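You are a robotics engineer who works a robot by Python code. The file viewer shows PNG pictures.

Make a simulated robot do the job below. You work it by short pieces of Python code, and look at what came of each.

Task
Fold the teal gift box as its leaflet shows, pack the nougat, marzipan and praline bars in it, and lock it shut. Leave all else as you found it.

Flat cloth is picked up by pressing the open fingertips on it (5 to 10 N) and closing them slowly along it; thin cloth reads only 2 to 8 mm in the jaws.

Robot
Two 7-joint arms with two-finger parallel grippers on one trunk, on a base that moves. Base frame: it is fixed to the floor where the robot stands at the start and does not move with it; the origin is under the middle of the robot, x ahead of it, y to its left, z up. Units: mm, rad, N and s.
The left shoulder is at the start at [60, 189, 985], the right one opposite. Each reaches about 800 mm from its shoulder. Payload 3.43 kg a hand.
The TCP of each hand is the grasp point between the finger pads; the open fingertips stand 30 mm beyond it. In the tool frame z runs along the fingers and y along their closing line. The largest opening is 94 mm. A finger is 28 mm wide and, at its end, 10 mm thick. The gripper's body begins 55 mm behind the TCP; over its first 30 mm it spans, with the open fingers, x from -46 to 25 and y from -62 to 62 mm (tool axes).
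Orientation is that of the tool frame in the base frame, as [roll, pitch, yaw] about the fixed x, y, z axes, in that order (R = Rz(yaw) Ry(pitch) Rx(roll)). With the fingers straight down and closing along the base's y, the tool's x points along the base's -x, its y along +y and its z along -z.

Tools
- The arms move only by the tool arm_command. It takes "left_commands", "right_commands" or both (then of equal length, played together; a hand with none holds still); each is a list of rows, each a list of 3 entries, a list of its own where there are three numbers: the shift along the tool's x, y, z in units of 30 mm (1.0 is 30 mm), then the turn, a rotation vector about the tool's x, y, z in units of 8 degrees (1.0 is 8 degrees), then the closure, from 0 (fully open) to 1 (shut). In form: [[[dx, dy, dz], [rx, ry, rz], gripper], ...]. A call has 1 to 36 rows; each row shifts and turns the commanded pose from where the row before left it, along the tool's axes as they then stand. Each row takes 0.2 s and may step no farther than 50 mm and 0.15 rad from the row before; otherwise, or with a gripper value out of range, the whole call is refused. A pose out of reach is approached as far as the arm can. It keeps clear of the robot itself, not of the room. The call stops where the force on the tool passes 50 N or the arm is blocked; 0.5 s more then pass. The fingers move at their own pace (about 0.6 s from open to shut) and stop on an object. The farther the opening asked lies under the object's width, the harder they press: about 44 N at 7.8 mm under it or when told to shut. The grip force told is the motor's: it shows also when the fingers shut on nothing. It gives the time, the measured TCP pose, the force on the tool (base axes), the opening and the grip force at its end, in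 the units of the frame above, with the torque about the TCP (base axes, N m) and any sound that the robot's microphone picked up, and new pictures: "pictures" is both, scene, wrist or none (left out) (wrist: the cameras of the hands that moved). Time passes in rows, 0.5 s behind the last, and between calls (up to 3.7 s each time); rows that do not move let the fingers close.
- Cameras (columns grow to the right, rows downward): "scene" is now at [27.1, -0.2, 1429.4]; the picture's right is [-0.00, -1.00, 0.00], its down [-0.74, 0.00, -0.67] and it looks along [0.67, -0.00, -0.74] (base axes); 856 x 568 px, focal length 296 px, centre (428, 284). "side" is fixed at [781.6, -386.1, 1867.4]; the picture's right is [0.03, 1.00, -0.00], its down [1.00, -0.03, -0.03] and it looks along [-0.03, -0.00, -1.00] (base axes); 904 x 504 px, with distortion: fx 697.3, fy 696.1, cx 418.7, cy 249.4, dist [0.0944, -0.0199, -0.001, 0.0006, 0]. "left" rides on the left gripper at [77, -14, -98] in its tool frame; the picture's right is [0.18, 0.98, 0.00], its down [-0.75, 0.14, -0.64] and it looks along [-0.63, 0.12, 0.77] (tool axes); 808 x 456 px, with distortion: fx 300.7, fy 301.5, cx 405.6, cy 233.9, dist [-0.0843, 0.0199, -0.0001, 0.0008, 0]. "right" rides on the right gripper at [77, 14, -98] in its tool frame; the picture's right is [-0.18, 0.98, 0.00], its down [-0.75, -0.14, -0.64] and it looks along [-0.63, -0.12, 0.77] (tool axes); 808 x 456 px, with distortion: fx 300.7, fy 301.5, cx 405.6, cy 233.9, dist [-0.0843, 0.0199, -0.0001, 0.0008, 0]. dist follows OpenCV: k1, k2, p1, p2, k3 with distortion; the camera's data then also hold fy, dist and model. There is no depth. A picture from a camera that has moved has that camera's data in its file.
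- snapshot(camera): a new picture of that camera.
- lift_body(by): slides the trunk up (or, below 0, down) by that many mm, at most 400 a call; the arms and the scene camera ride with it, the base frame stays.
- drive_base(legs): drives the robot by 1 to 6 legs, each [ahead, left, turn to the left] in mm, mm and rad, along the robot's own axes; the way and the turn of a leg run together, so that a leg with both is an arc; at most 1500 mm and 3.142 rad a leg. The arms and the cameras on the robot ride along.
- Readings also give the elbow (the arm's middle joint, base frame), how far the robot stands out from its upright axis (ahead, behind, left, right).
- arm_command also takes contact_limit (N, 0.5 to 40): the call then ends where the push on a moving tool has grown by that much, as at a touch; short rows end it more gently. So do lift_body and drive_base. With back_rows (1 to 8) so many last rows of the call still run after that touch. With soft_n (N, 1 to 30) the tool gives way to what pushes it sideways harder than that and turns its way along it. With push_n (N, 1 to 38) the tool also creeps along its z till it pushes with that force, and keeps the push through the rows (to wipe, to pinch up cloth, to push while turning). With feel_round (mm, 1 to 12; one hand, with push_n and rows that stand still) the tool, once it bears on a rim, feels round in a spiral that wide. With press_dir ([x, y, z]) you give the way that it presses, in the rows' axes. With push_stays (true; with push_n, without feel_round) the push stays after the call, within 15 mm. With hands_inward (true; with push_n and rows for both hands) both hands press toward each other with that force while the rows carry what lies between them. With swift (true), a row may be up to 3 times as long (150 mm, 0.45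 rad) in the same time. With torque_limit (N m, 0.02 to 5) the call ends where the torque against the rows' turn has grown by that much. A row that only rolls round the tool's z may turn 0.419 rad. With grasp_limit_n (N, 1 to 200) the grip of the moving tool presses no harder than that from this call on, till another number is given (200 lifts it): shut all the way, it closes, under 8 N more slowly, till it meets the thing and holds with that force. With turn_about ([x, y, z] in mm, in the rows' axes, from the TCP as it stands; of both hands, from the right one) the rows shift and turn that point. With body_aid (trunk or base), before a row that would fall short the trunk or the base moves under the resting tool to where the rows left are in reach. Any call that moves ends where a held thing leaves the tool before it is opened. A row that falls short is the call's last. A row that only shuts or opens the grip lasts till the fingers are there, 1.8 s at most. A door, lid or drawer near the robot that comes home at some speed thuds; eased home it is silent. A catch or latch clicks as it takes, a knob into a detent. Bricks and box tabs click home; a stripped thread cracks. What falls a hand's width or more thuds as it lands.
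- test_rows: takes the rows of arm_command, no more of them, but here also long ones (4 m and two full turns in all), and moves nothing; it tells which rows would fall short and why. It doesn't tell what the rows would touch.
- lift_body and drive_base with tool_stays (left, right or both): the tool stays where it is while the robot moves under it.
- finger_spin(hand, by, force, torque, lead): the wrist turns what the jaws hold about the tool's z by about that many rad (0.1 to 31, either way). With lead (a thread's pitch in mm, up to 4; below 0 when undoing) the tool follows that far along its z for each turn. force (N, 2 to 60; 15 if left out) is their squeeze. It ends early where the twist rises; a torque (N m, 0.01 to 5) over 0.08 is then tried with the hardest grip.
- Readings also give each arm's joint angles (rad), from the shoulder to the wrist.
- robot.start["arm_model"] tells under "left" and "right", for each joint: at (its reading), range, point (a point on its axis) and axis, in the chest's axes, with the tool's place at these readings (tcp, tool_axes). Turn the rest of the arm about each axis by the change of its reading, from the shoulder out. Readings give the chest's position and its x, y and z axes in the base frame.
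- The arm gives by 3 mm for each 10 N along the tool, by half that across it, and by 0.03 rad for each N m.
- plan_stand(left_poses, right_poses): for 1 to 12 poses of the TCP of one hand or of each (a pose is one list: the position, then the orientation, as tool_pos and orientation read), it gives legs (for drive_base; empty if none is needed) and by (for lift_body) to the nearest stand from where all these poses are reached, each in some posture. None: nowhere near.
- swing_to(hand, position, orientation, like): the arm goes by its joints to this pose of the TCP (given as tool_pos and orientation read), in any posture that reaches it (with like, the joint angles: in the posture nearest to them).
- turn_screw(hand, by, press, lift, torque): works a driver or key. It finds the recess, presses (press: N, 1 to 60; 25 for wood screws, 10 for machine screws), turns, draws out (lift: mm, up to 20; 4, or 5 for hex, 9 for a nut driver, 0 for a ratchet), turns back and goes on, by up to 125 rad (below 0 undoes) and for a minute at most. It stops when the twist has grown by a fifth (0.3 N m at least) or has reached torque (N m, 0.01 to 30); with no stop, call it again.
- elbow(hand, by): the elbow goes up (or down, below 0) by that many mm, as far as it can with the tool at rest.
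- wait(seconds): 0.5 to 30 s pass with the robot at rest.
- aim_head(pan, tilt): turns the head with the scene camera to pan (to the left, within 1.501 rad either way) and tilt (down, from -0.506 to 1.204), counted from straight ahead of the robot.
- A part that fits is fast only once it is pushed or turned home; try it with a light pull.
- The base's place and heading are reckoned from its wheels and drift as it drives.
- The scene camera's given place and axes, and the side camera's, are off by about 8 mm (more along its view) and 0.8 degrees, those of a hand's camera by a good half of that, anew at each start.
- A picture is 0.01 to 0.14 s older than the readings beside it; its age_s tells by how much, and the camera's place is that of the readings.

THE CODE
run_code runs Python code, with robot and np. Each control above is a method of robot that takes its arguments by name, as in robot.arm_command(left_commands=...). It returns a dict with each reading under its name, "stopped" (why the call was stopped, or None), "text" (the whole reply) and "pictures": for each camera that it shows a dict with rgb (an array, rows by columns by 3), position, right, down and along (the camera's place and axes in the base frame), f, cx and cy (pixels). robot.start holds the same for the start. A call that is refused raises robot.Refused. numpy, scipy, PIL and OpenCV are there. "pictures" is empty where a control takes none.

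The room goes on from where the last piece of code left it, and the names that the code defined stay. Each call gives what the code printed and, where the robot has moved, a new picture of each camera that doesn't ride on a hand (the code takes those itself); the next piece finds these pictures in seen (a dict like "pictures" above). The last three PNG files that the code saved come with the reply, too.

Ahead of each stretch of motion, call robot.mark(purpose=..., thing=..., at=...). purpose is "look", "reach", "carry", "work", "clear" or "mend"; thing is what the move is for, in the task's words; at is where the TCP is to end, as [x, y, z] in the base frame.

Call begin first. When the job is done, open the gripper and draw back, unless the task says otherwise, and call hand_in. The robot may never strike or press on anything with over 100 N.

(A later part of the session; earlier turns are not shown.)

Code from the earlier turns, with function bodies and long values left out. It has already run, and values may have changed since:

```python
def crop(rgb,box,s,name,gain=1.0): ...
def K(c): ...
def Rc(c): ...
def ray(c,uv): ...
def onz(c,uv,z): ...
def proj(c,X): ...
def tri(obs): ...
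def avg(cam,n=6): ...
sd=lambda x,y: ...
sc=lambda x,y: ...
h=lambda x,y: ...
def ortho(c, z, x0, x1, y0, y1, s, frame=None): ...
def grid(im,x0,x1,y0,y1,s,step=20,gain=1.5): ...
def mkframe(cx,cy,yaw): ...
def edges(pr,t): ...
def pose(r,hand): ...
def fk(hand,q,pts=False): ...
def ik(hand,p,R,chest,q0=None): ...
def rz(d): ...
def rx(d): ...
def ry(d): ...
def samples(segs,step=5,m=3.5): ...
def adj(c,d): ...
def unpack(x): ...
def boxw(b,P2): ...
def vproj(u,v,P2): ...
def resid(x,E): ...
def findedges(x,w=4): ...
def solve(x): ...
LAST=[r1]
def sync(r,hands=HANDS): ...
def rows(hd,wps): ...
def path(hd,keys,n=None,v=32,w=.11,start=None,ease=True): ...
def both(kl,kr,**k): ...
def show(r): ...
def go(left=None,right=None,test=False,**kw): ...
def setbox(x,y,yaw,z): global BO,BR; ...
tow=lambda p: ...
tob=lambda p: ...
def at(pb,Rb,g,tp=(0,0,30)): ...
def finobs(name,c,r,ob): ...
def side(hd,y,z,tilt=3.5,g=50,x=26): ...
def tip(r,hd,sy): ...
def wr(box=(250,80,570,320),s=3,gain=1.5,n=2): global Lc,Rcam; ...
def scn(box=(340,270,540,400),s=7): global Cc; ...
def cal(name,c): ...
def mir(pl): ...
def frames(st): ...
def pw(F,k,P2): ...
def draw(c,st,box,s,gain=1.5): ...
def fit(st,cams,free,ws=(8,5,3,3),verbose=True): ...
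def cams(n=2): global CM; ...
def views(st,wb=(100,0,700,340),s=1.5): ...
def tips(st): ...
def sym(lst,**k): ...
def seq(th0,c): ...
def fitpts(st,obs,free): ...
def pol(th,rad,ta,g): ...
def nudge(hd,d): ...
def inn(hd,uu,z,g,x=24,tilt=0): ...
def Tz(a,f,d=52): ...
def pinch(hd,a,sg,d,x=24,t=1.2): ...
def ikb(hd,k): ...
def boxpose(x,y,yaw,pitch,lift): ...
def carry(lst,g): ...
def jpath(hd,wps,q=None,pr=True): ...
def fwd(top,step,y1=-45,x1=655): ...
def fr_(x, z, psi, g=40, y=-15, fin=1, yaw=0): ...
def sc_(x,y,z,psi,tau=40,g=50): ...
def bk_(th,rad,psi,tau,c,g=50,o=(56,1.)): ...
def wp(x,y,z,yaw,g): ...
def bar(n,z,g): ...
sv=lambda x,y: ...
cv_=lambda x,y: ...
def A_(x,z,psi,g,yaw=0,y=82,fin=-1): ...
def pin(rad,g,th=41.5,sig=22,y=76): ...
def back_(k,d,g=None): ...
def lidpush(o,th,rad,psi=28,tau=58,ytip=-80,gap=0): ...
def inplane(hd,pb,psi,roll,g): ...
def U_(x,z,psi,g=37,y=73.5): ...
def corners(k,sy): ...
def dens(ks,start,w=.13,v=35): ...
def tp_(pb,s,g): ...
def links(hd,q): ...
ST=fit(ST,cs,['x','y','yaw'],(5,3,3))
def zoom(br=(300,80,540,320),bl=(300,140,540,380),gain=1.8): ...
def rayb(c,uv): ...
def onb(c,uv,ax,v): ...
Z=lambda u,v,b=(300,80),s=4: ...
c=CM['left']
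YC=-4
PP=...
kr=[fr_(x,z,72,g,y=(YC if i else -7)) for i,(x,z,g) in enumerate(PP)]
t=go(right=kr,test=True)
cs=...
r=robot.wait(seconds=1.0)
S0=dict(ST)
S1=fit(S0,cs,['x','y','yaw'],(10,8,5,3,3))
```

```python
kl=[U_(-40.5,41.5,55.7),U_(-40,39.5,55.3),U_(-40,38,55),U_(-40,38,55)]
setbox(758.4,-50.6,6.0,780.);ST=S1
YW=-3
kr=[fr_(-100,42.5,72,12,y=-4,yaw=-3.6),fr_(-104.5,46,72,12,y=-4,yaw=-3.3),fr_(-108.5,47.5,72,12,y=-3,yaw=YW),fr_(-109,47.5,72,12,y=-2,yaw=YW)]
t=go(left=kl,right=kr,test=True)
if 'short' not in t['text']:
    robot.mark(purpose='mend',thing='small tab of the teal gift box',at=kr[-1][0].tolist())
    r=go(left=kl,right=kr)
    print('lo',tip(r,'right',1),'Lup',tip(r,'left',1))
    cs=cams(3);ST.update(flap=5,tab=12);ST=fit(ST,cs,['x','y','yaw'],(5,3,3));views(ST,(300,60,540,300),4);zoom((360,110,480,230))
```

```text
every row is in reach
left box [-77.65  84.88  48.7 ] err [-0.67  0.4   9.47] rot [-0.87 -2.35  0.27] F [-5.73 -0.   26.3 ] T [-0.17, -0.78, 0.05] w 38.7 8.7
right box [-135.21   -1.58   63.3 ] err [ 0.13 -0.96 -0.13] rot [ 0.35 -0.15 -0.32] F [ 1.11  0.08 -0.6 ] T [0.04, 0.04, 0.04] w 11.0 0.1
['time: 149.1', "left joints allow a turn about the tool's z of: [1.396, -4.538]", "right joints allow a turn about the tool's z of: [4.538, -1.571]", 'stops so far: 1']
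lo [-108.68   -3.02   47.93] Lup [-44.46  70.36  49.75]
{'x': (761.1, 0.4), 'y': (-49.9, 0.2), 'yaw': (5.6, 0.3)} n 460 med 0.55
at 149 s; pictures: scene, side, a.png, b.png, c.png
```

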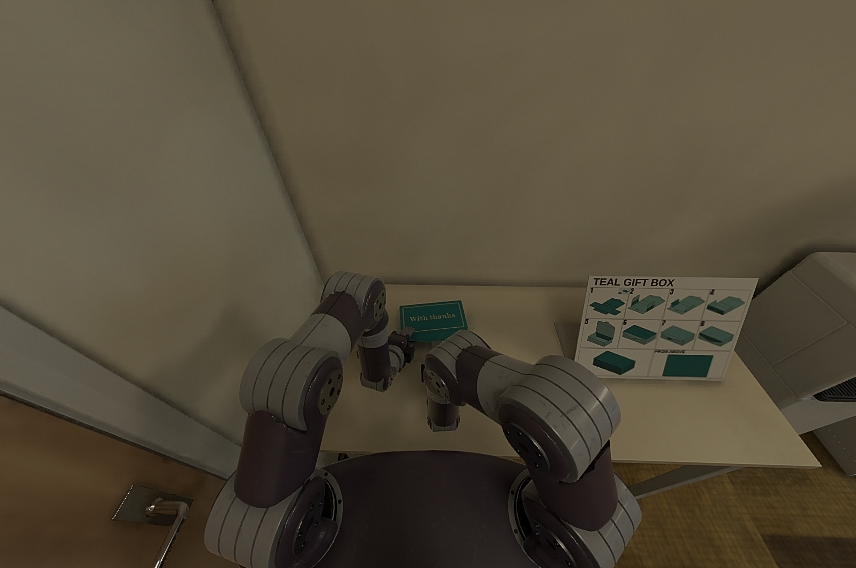

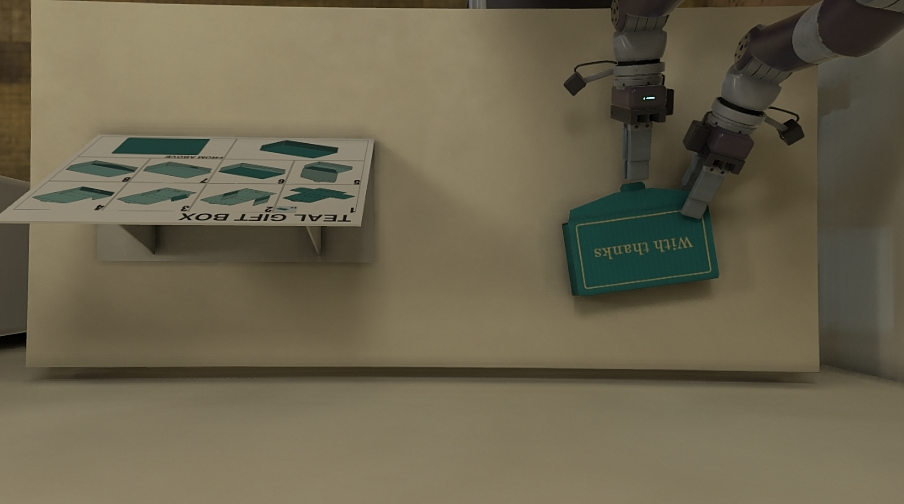

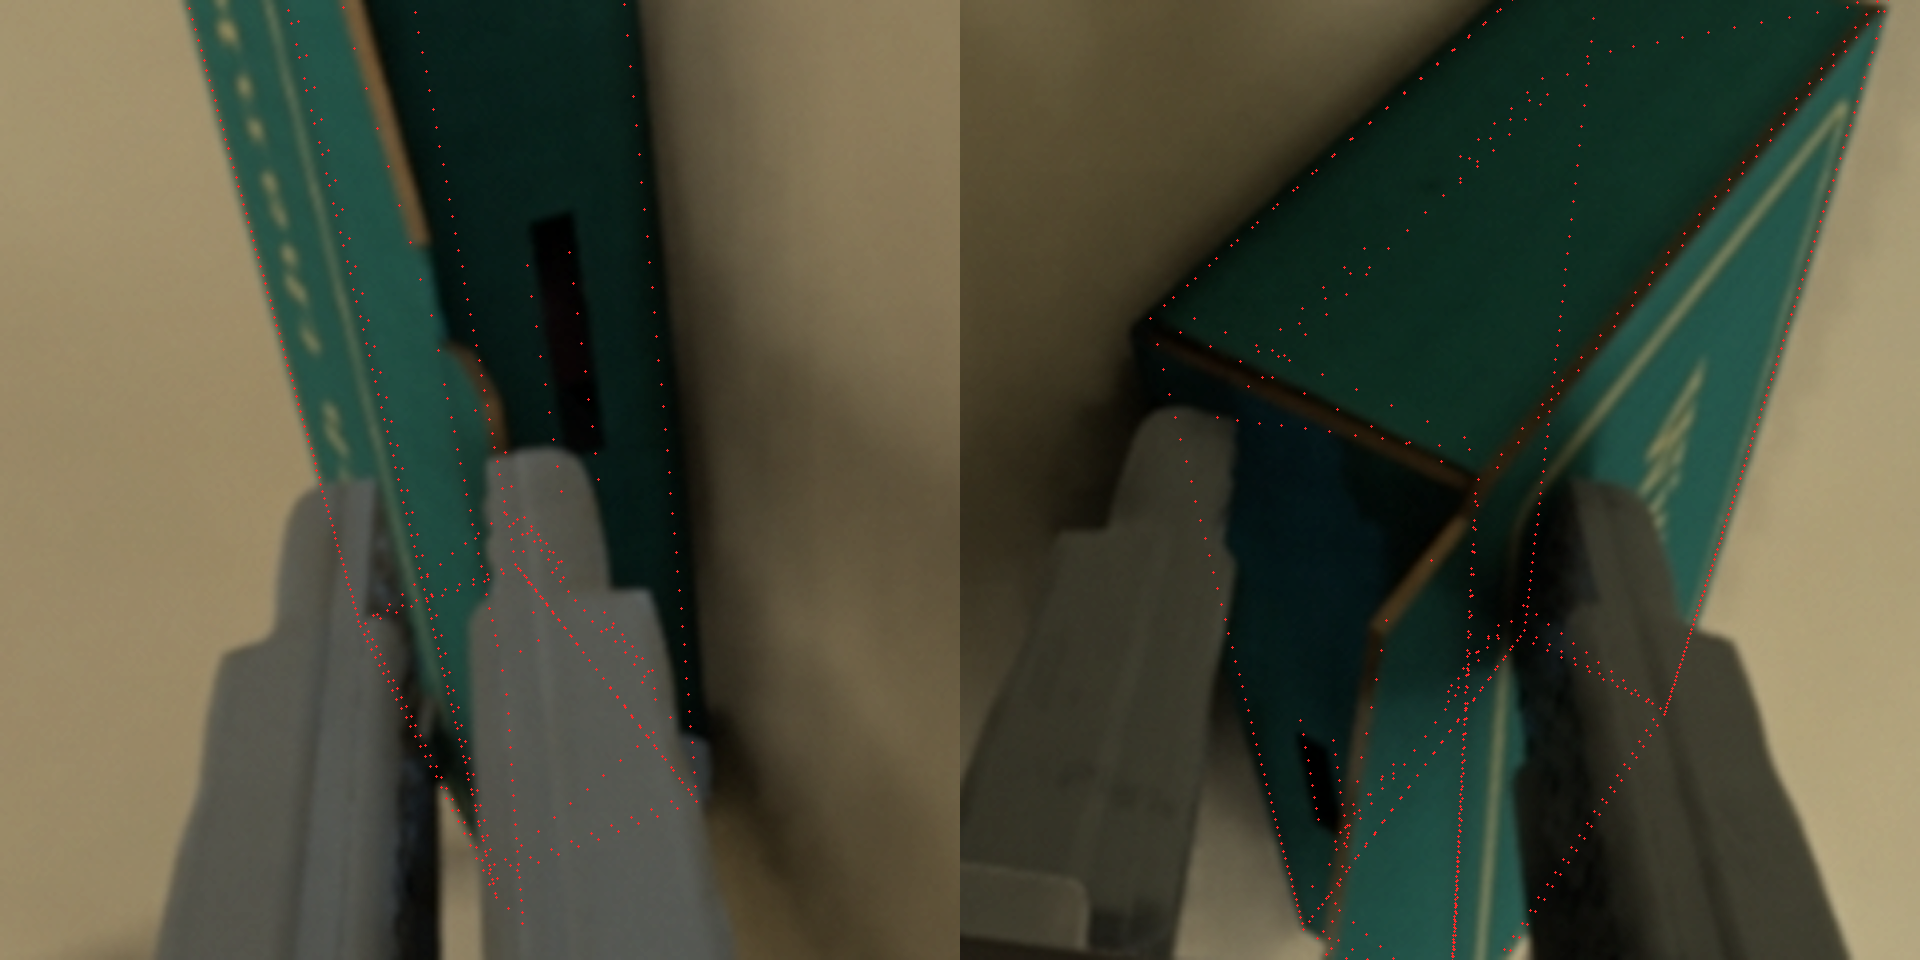

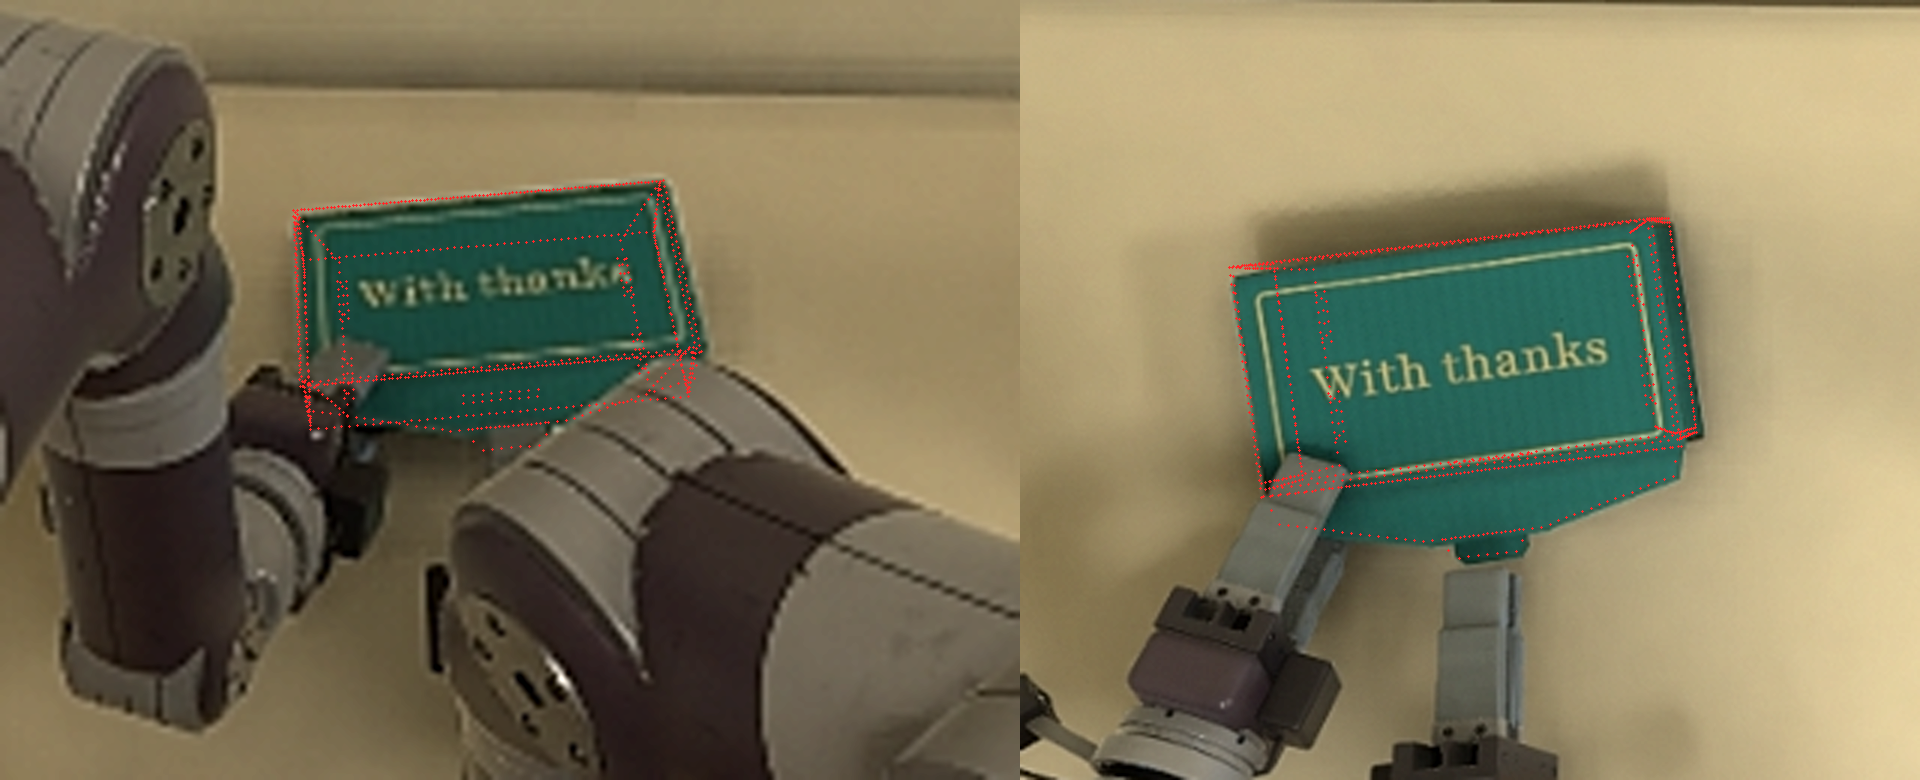

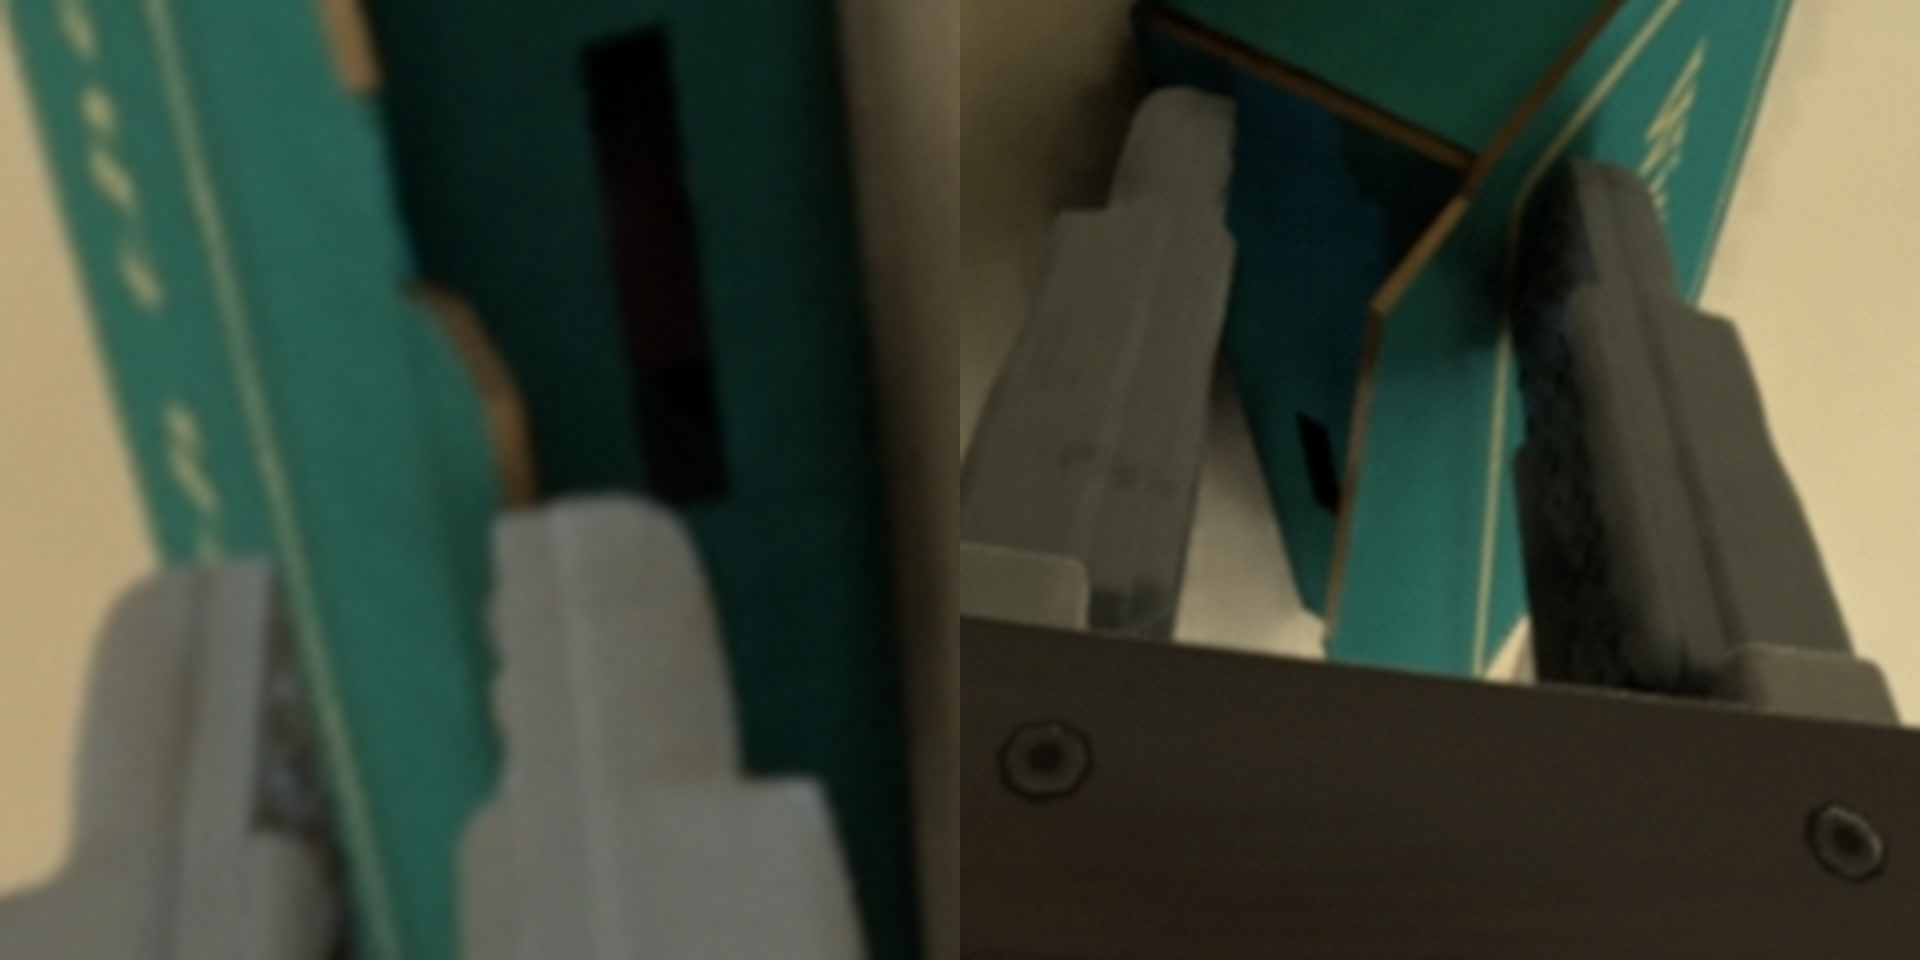

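```python
c=CM['right'];Z8=lambda u,v:Z(u,v,(360,110),8)
p,R=pose(r,'right');pe=p+R@[14,r['right_gripper_width']/2+1,30];print('kin pad corner',tob(pe),proj(c,pe[None]),Z8(497,518))
for n,uv,y in [('pad edge',(497,518),-17),('tip top',(490,400),-14),('tip bot',(524,405),-14),('corner top',(440,315),-18.2),('corner bot',(465,300),-18.2),('crease top',(405,298),-18.2),('flap c top',(347,92),-29),('flap c bot',(382,88),-29),('slot br',(665,22),-19.5),('slot bl',(728,497),19.5)]:
    print(n,[onb(c,Z8(*uv),1,y+dy).round(1) for dy in(-2,-3,-4,-5)])
for uv in [(205,352),(630,312),(160,441),(696,414)]:
    o,v=ray(c,uv);o=R.T@(o-p);v=R.T@v;print(o+v*(25-o[0])/v[0])
```

```text
kin pad corner [-109.49  -17.     47.84] [[420.29 175.99]] (421.625, 174.25)
pad edge [array([-112.3,  -19. ,   47.8]), array([-114.3,  -20. ,   48.3]), array([-116.3,  -21. ,   48.9]), array([-118.3,  -22. ,   49.4])]
tip top [array([-90.3, -16. ,  41.2]), array([-92.6, -17. ,  41.8]), array([-94.9, -18. ,  42.4]), array([-97.2, -19. ,  43. ])]
tip bot [array([-92.6, -16. ,  39.7]), array([-94.8, -17. ,  40.3]), array([-97.1, -18. ,  41. ]), array([-99.3, -19. ,  41.6])]
corner top [array([-85. , -20.2,  42. ]), array([-87.6, -21.2,  42.6]), array([-90.1, -22.2,  43.3]), array([-92.6, -23.2,  43.9])]
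corner bot [array([-83.8, -20.2,  39.9]), array([-86.4, -21.2,  40.6]), array([-88.9, -22.2,  41.2]), array([-91.5, -23.2,  41.9])]
crease top [array([-80.4, -20.2,  42.9]), array([-83. , -21.2,  43.5]), array([-85.7, -22.2,  44.2]), array([-88.3, -23.2,  44.8])]
flap c top [array([-70. , -31. ,  41.6]), array([-73.4, -32. ,  42.3]), array([-76.9, -33. ,  43.1]), array([-80.4, -34. ,  43.9])]
flap c bot [array([-71.3, -31. ,  39.5]), array([-74.8, -32. ,  40.3]), array([-78.2, -33. ,  41.2]), array([-81.7, -34. ,  42. ])]
slot br [array([-42.8, -21.5,   8.8]), array([-46.2, -22.5,  10.1]), array([-49.5, -23.5,  11.3]), array([-52.9, -24.5,  12.6])]
slot bl [array([-48.6,  17.5,  10.8]), array([-50.5,  16.5,  11.5]), array([-52.4,  15.5,  12.2]), array([-54.3,  14.5,  12.9])]
[ 25.   -45.23 -55.35]
[ 25.    47.59 -54.74]
[ 25.   -44.98 -73.85]
[ 25.    47.78 -73.46]
at 149 s; pictures: none, as the robot has not moved
```

```python
PP=[(-104.5,45.8,-2),(-101.5,45.6,-2),(-99.6,45.2,-2),(-98.8,43,-1.7),(-98,40,-1.3),(-95.3,36.8,-.7),(-92.5,35,0),(-89.5,33.8,.5),(-89.5,33.8,.5),(-89.5,33.8,.5)]
kr=[fr_(x,z,72,12,y=y,yaw=YW) for x,z,y in PP]
robot.mark(purpose='work',thing='small tab of the teal gift box',at=kr[-1][0].tolist())
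r=go(right=kr)
def rep(r,br=(360,120,480,240)):
    print('lo',tip(r,'right',1),'up',tip(r,'right',-1),'Lup',tip(r,'left',1))
    cams(3);zoom(br);crop(CM['side']['rgb'],(560,120,760,300),4,'b.png',1.6)
rep(r)
```

```text
left box [-75.68  84.47  49.4 ] err [ 1.3  -0.01 10.17] rot [-0.88 -2.4   0.61] F [-2.49  1.17 25.  ] T [-0.19, -0.76, 0.19] w 39.1 9.6
right box [-117.44    2.89   50.  ] err [-1.61  1.01  0.27] rot [ 0.06  0.01 -0.49] F [-3.8  -1.71 -0.7 ] T [-0.04, 0.11, -0.02] w 11.3 1.1
['time: 151.2', "right joints allow a turn about the tool's z of: [2.967, -1.396]", 'stops so far: 1']
lo [-91.01   1.3   34.4 ] up [-86.91   1.03  47.05] Lup [-42.3   70.11  50.65]
at 151 s; pictures: scene, side, c.png, b.png
```

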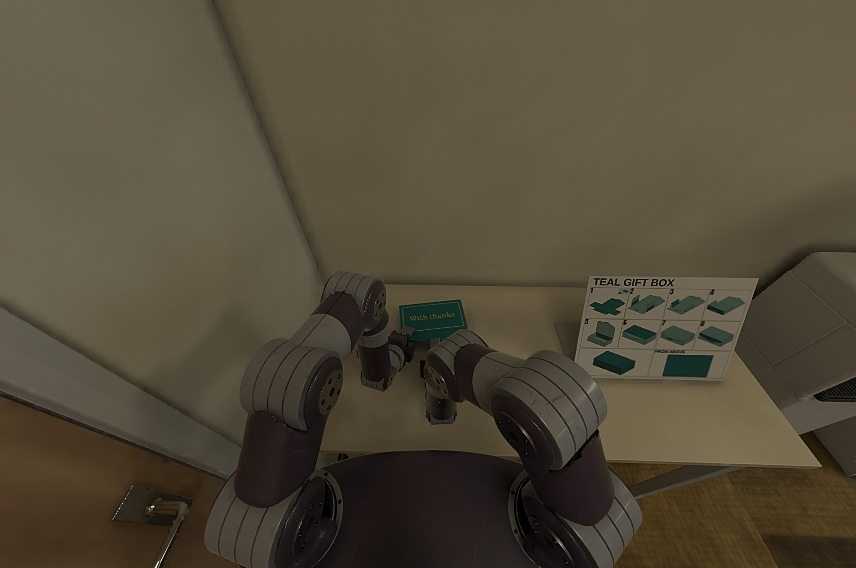

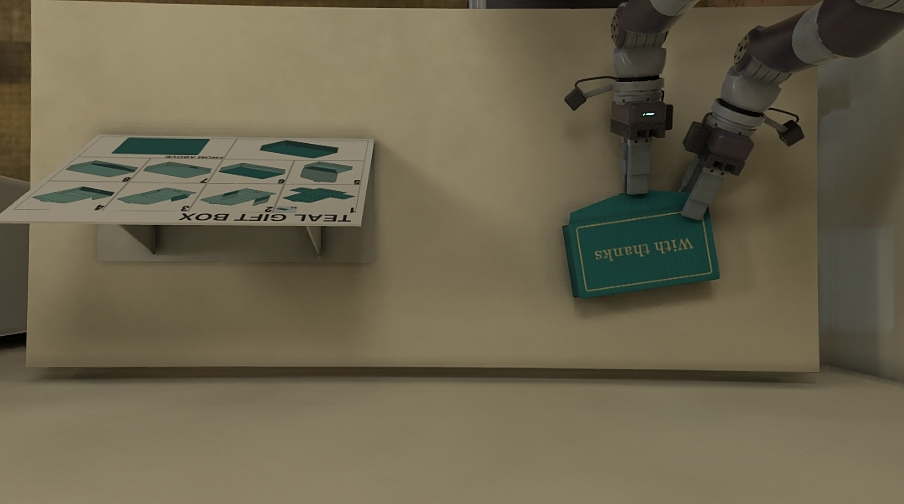

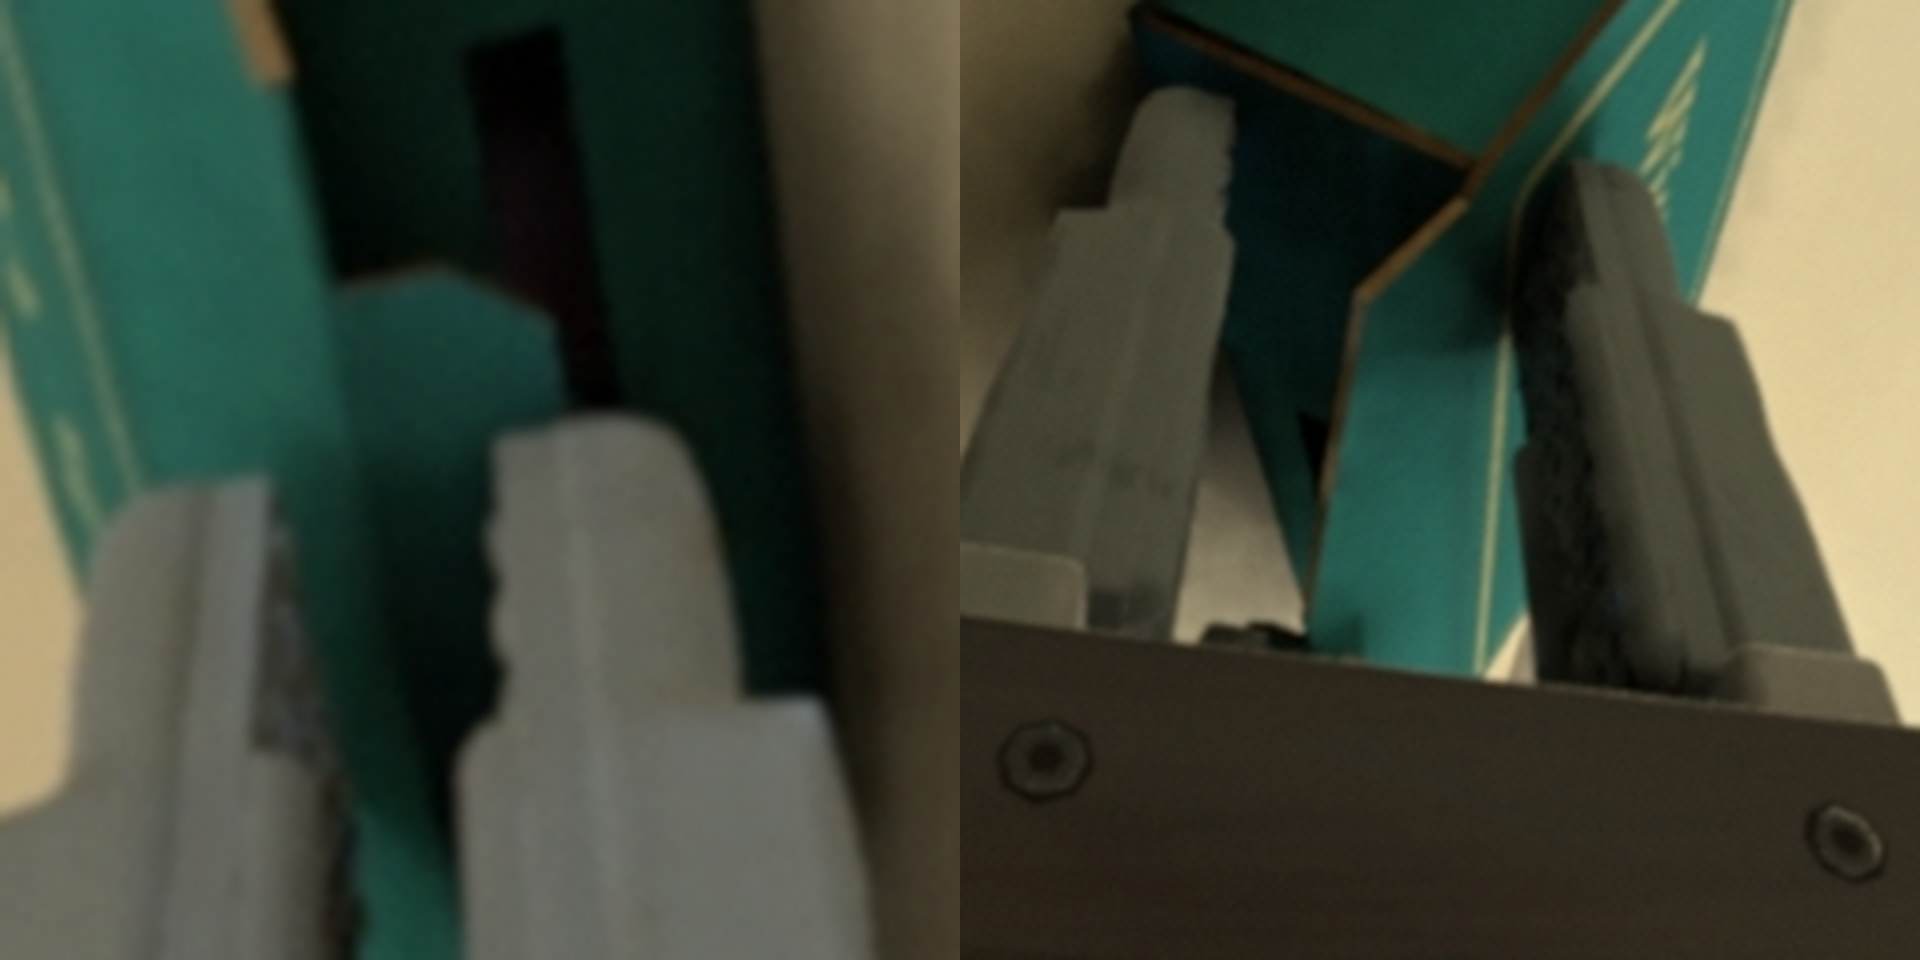

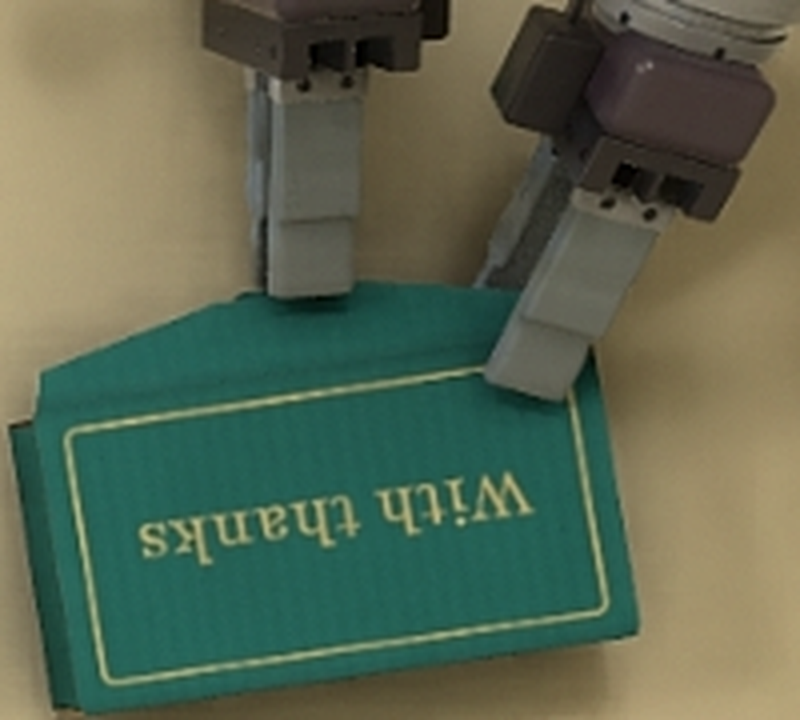

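```python
PP=[(-87,33.8,12),(-84.3,35,12),(-82.3,38,12),(-81,41.3,8.5),(-80.6,44.3,5),(-80.6,44.5,5),(-80.6,44.5,5)]
kr=[fr_(x,z,72,g,y=1.2,yaw=YW) for x,z,g in PP]
robot.mark(purpose='work',thing='small tab of the teal gift box',at=kr[-1][0].tolist())
r=go(right=kr);rep(r)
```

```text
left box [-75.46  84.65  49.3 ] err [ 1.52  0.17 10.07] rot [-0.88 -2.4   0.55] F [-1.99  0.21 24.2 ] T [-0.19, -0.75, 0.08] w 38.8 9.9
right box [-108.67    3.08   57.1 ] err [-0.66  0.44  0.  ] rot [-0.01  0.12 -0.2 ] F [-0.52 -0.15 -0.1 ] T [-0.03, 0.02, 0.05] w 4.4 1.8
['time: 153.1', "right joints allow a turn about the tool's z of: [2.793, -1.396]", 'stops so far: 1']
lo [-81.2    1.54  44.73] up [-79.21   1.43  50.81] Lup [-42.17  70.28  50.42]
at 153 s; pictures: scene, side, c.png, b.png
```

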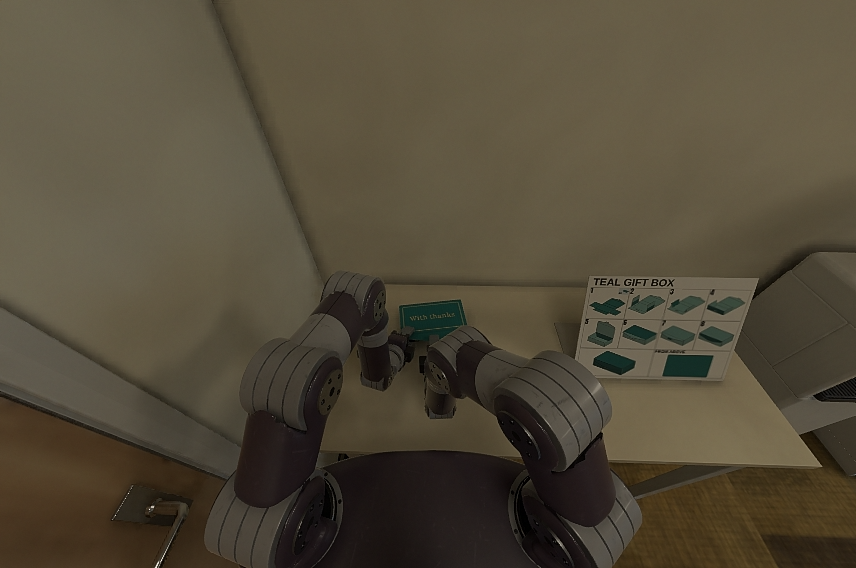

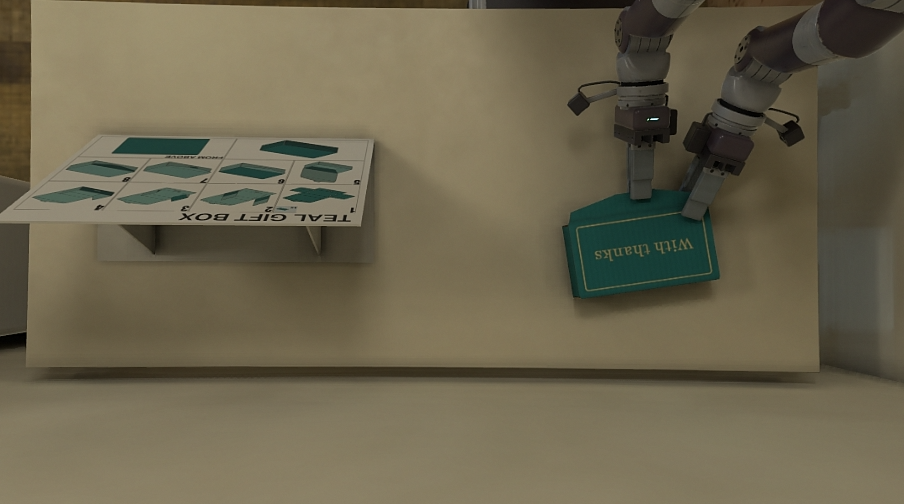

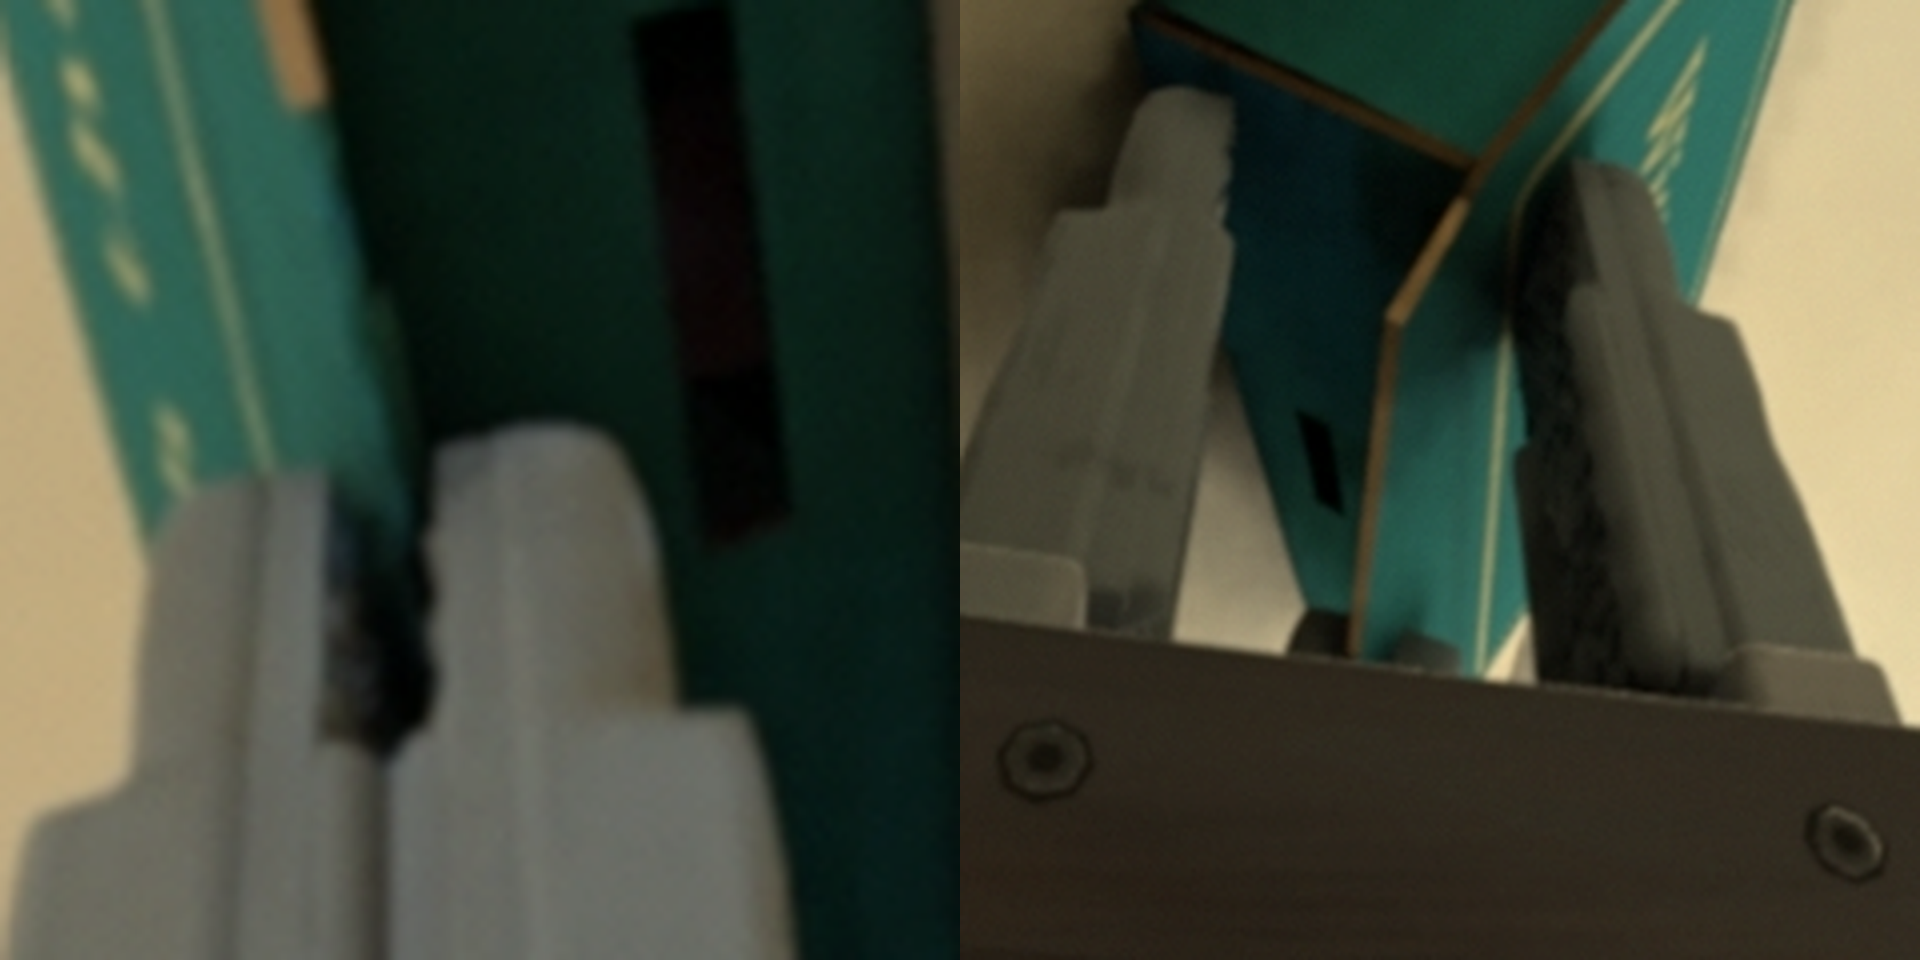

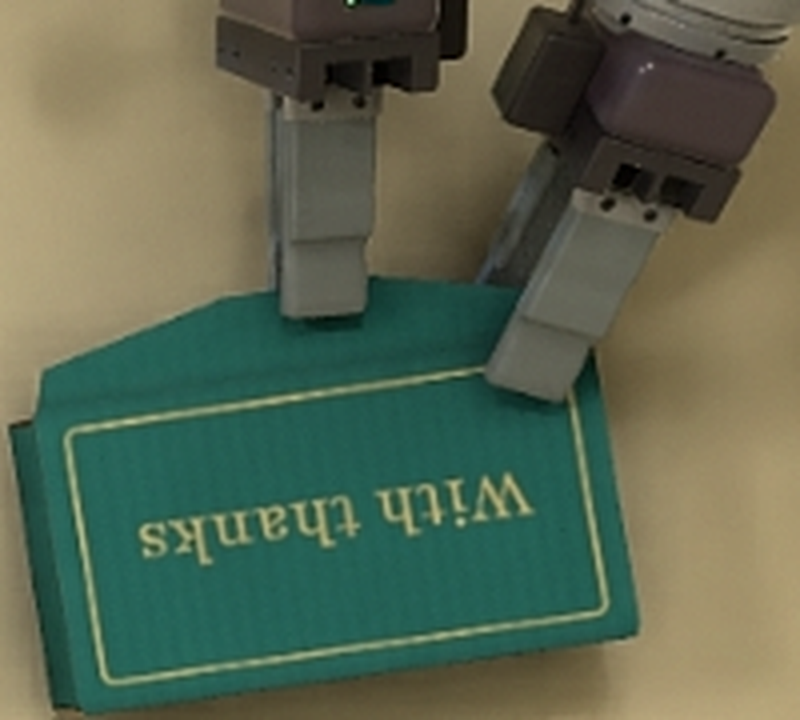

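```python
kr=[fr_(-80.3,47.8,72,1.6,y=1.2,yaw=YW),fr_(-80.3,48.3,72,1.6,y=1.2,yaw=YW)]
robot.mark(purpose='work',thing='small tab of the teal gift box',at=kr[-1][0].tolist())
r=go(right=kr);rep(r)
```

```text
left box [-75.37  84.64  49.3 ] err [ 1.62  0.16 10.07] rot [-0.89 -2.4   0.44] F [-2.07 -0.59 25.2 ] T [-0.19, -0.75, 0.14] w 38.8 10.2
right box [-107.38    2.94   60.9 ] err [0.86 0.28 1.62] rot [-0.32 -0.47  0.08] F [-1.17  2.23  3.2 ] T [-0.24, -0.23, 0.16] w 1.8 39.0
['time: 153.6', "right joints allow a turn about the tool's z of: [2.793, -1.396]", 'stops so far: 1']
lo [-79.39   1.45  50.05] up [-78.24   1.41  53.67] Lup [-42.1   70.21  50.42]
at 154 s; pictures: scene, side, c.png, b.png
```

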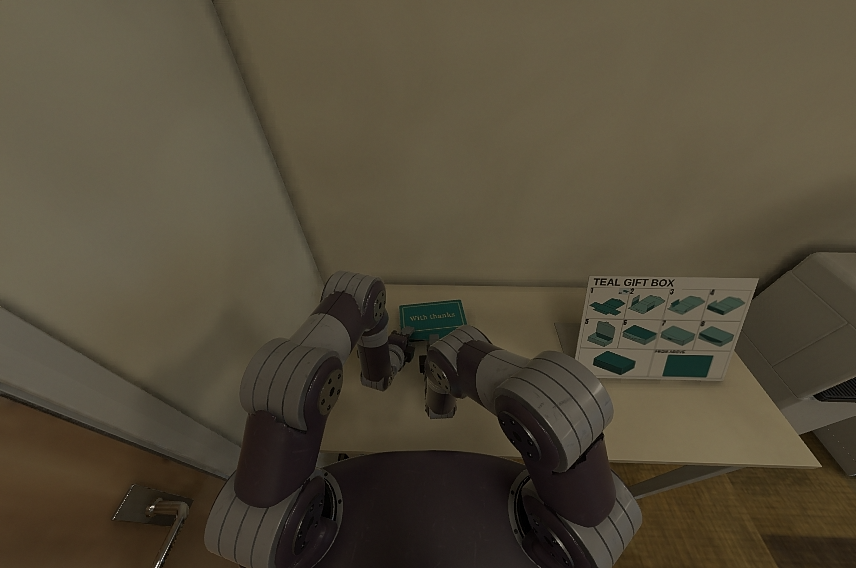

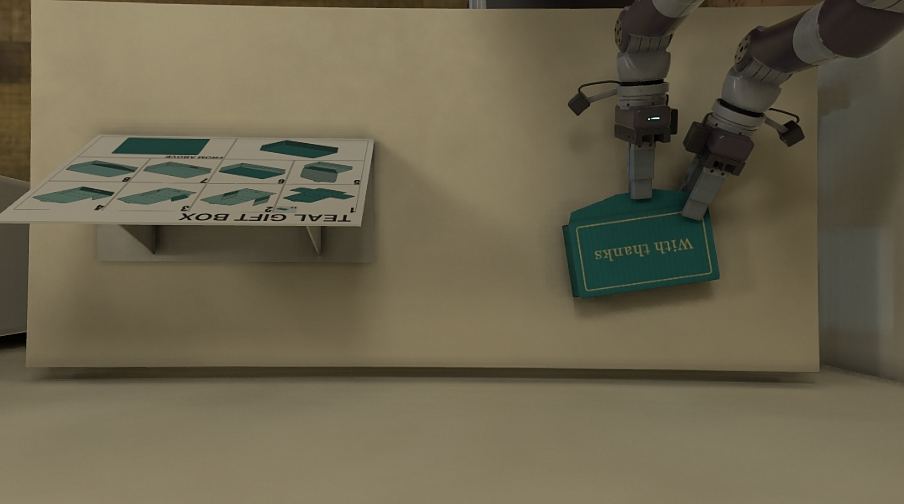

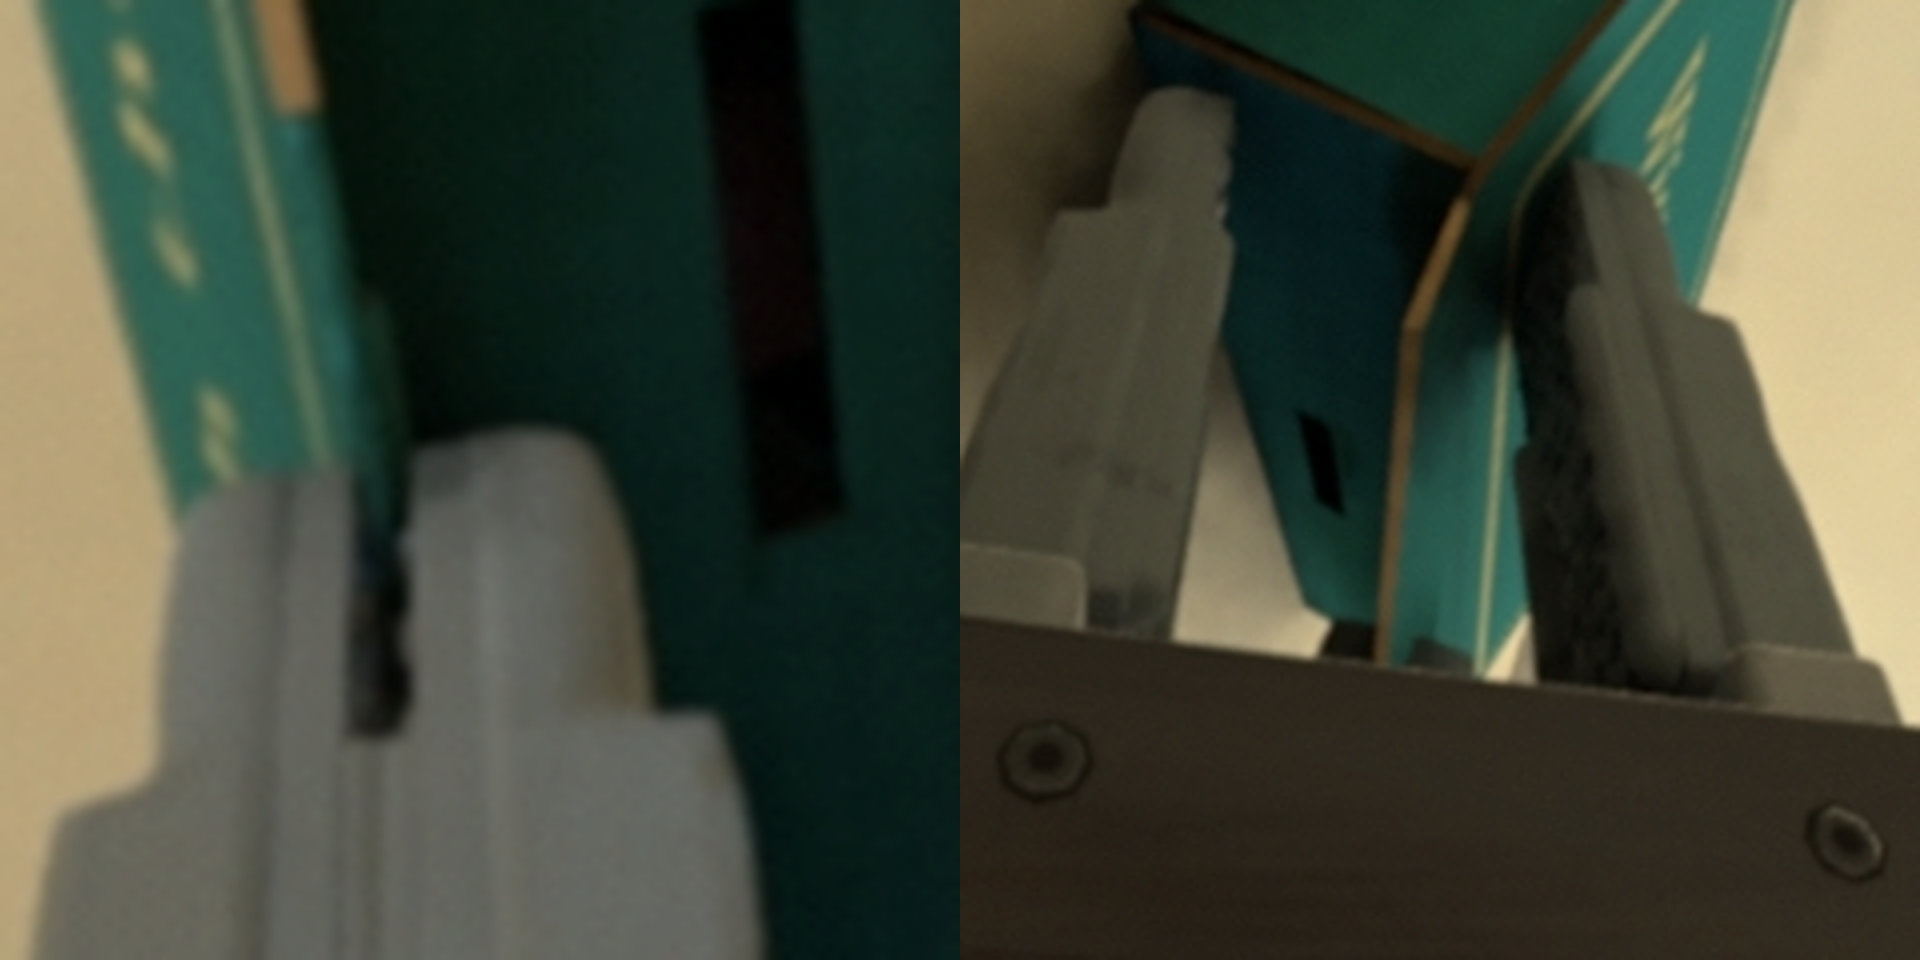

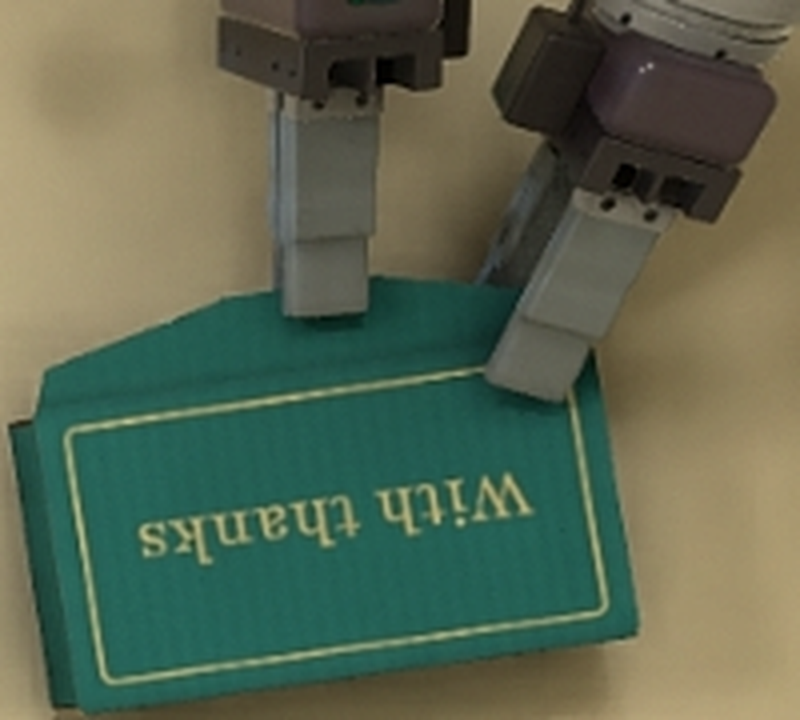

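```python
UU=[(-79,55,8),(-81,56,15),(-84,54,20),(-85.5,50,20),(-85.3,46.5,20),(-85,44.5,20)]
kr=[fr_(x,z,72,g,y=y,fin=-1,yaw=yw) for (x,z,g),y,yw in zip(UU,(1.2,1,-1.5,-4,-4.5,-4.5),(-3,-3,-2,-.5,0,0))]
t=go(right=kr,test=True)
robot.mark(purpose='work',thing='flap of the teal gift box',at=kr[-1][0].tolist())
r=go(right=kr);rep(r)
```

```text
every row is in reach
left box [-75.37  84.64  49.3 ] err [ 1.62  0.16 10.07] rot [-0.96 -2.44  0.44] F [-0.89 -0.81 25.1 ] T [-0.13, -0.79, 0.11] w 39.2 10.8
right box [-116.98   -3.29   45.  ] err [-0.05  1.21  1.69] rot [ 0.24 -0.09 -0.23] F [-0.01 -0.1   1.2 ] T [0.03, -0.06, 0.0] w 20.4 0.6
['time: 155.6', "right joints allow a turn about the tool's z of: [4.538, -1.396]", 'stops so far: 1']
lo [-91.87  -3.31  25.13] up [-85.    -3.42  46.44] Lup [-42.    70.16  50.63]
at 156 s; pictures: scene, side, c.png, b.png
```

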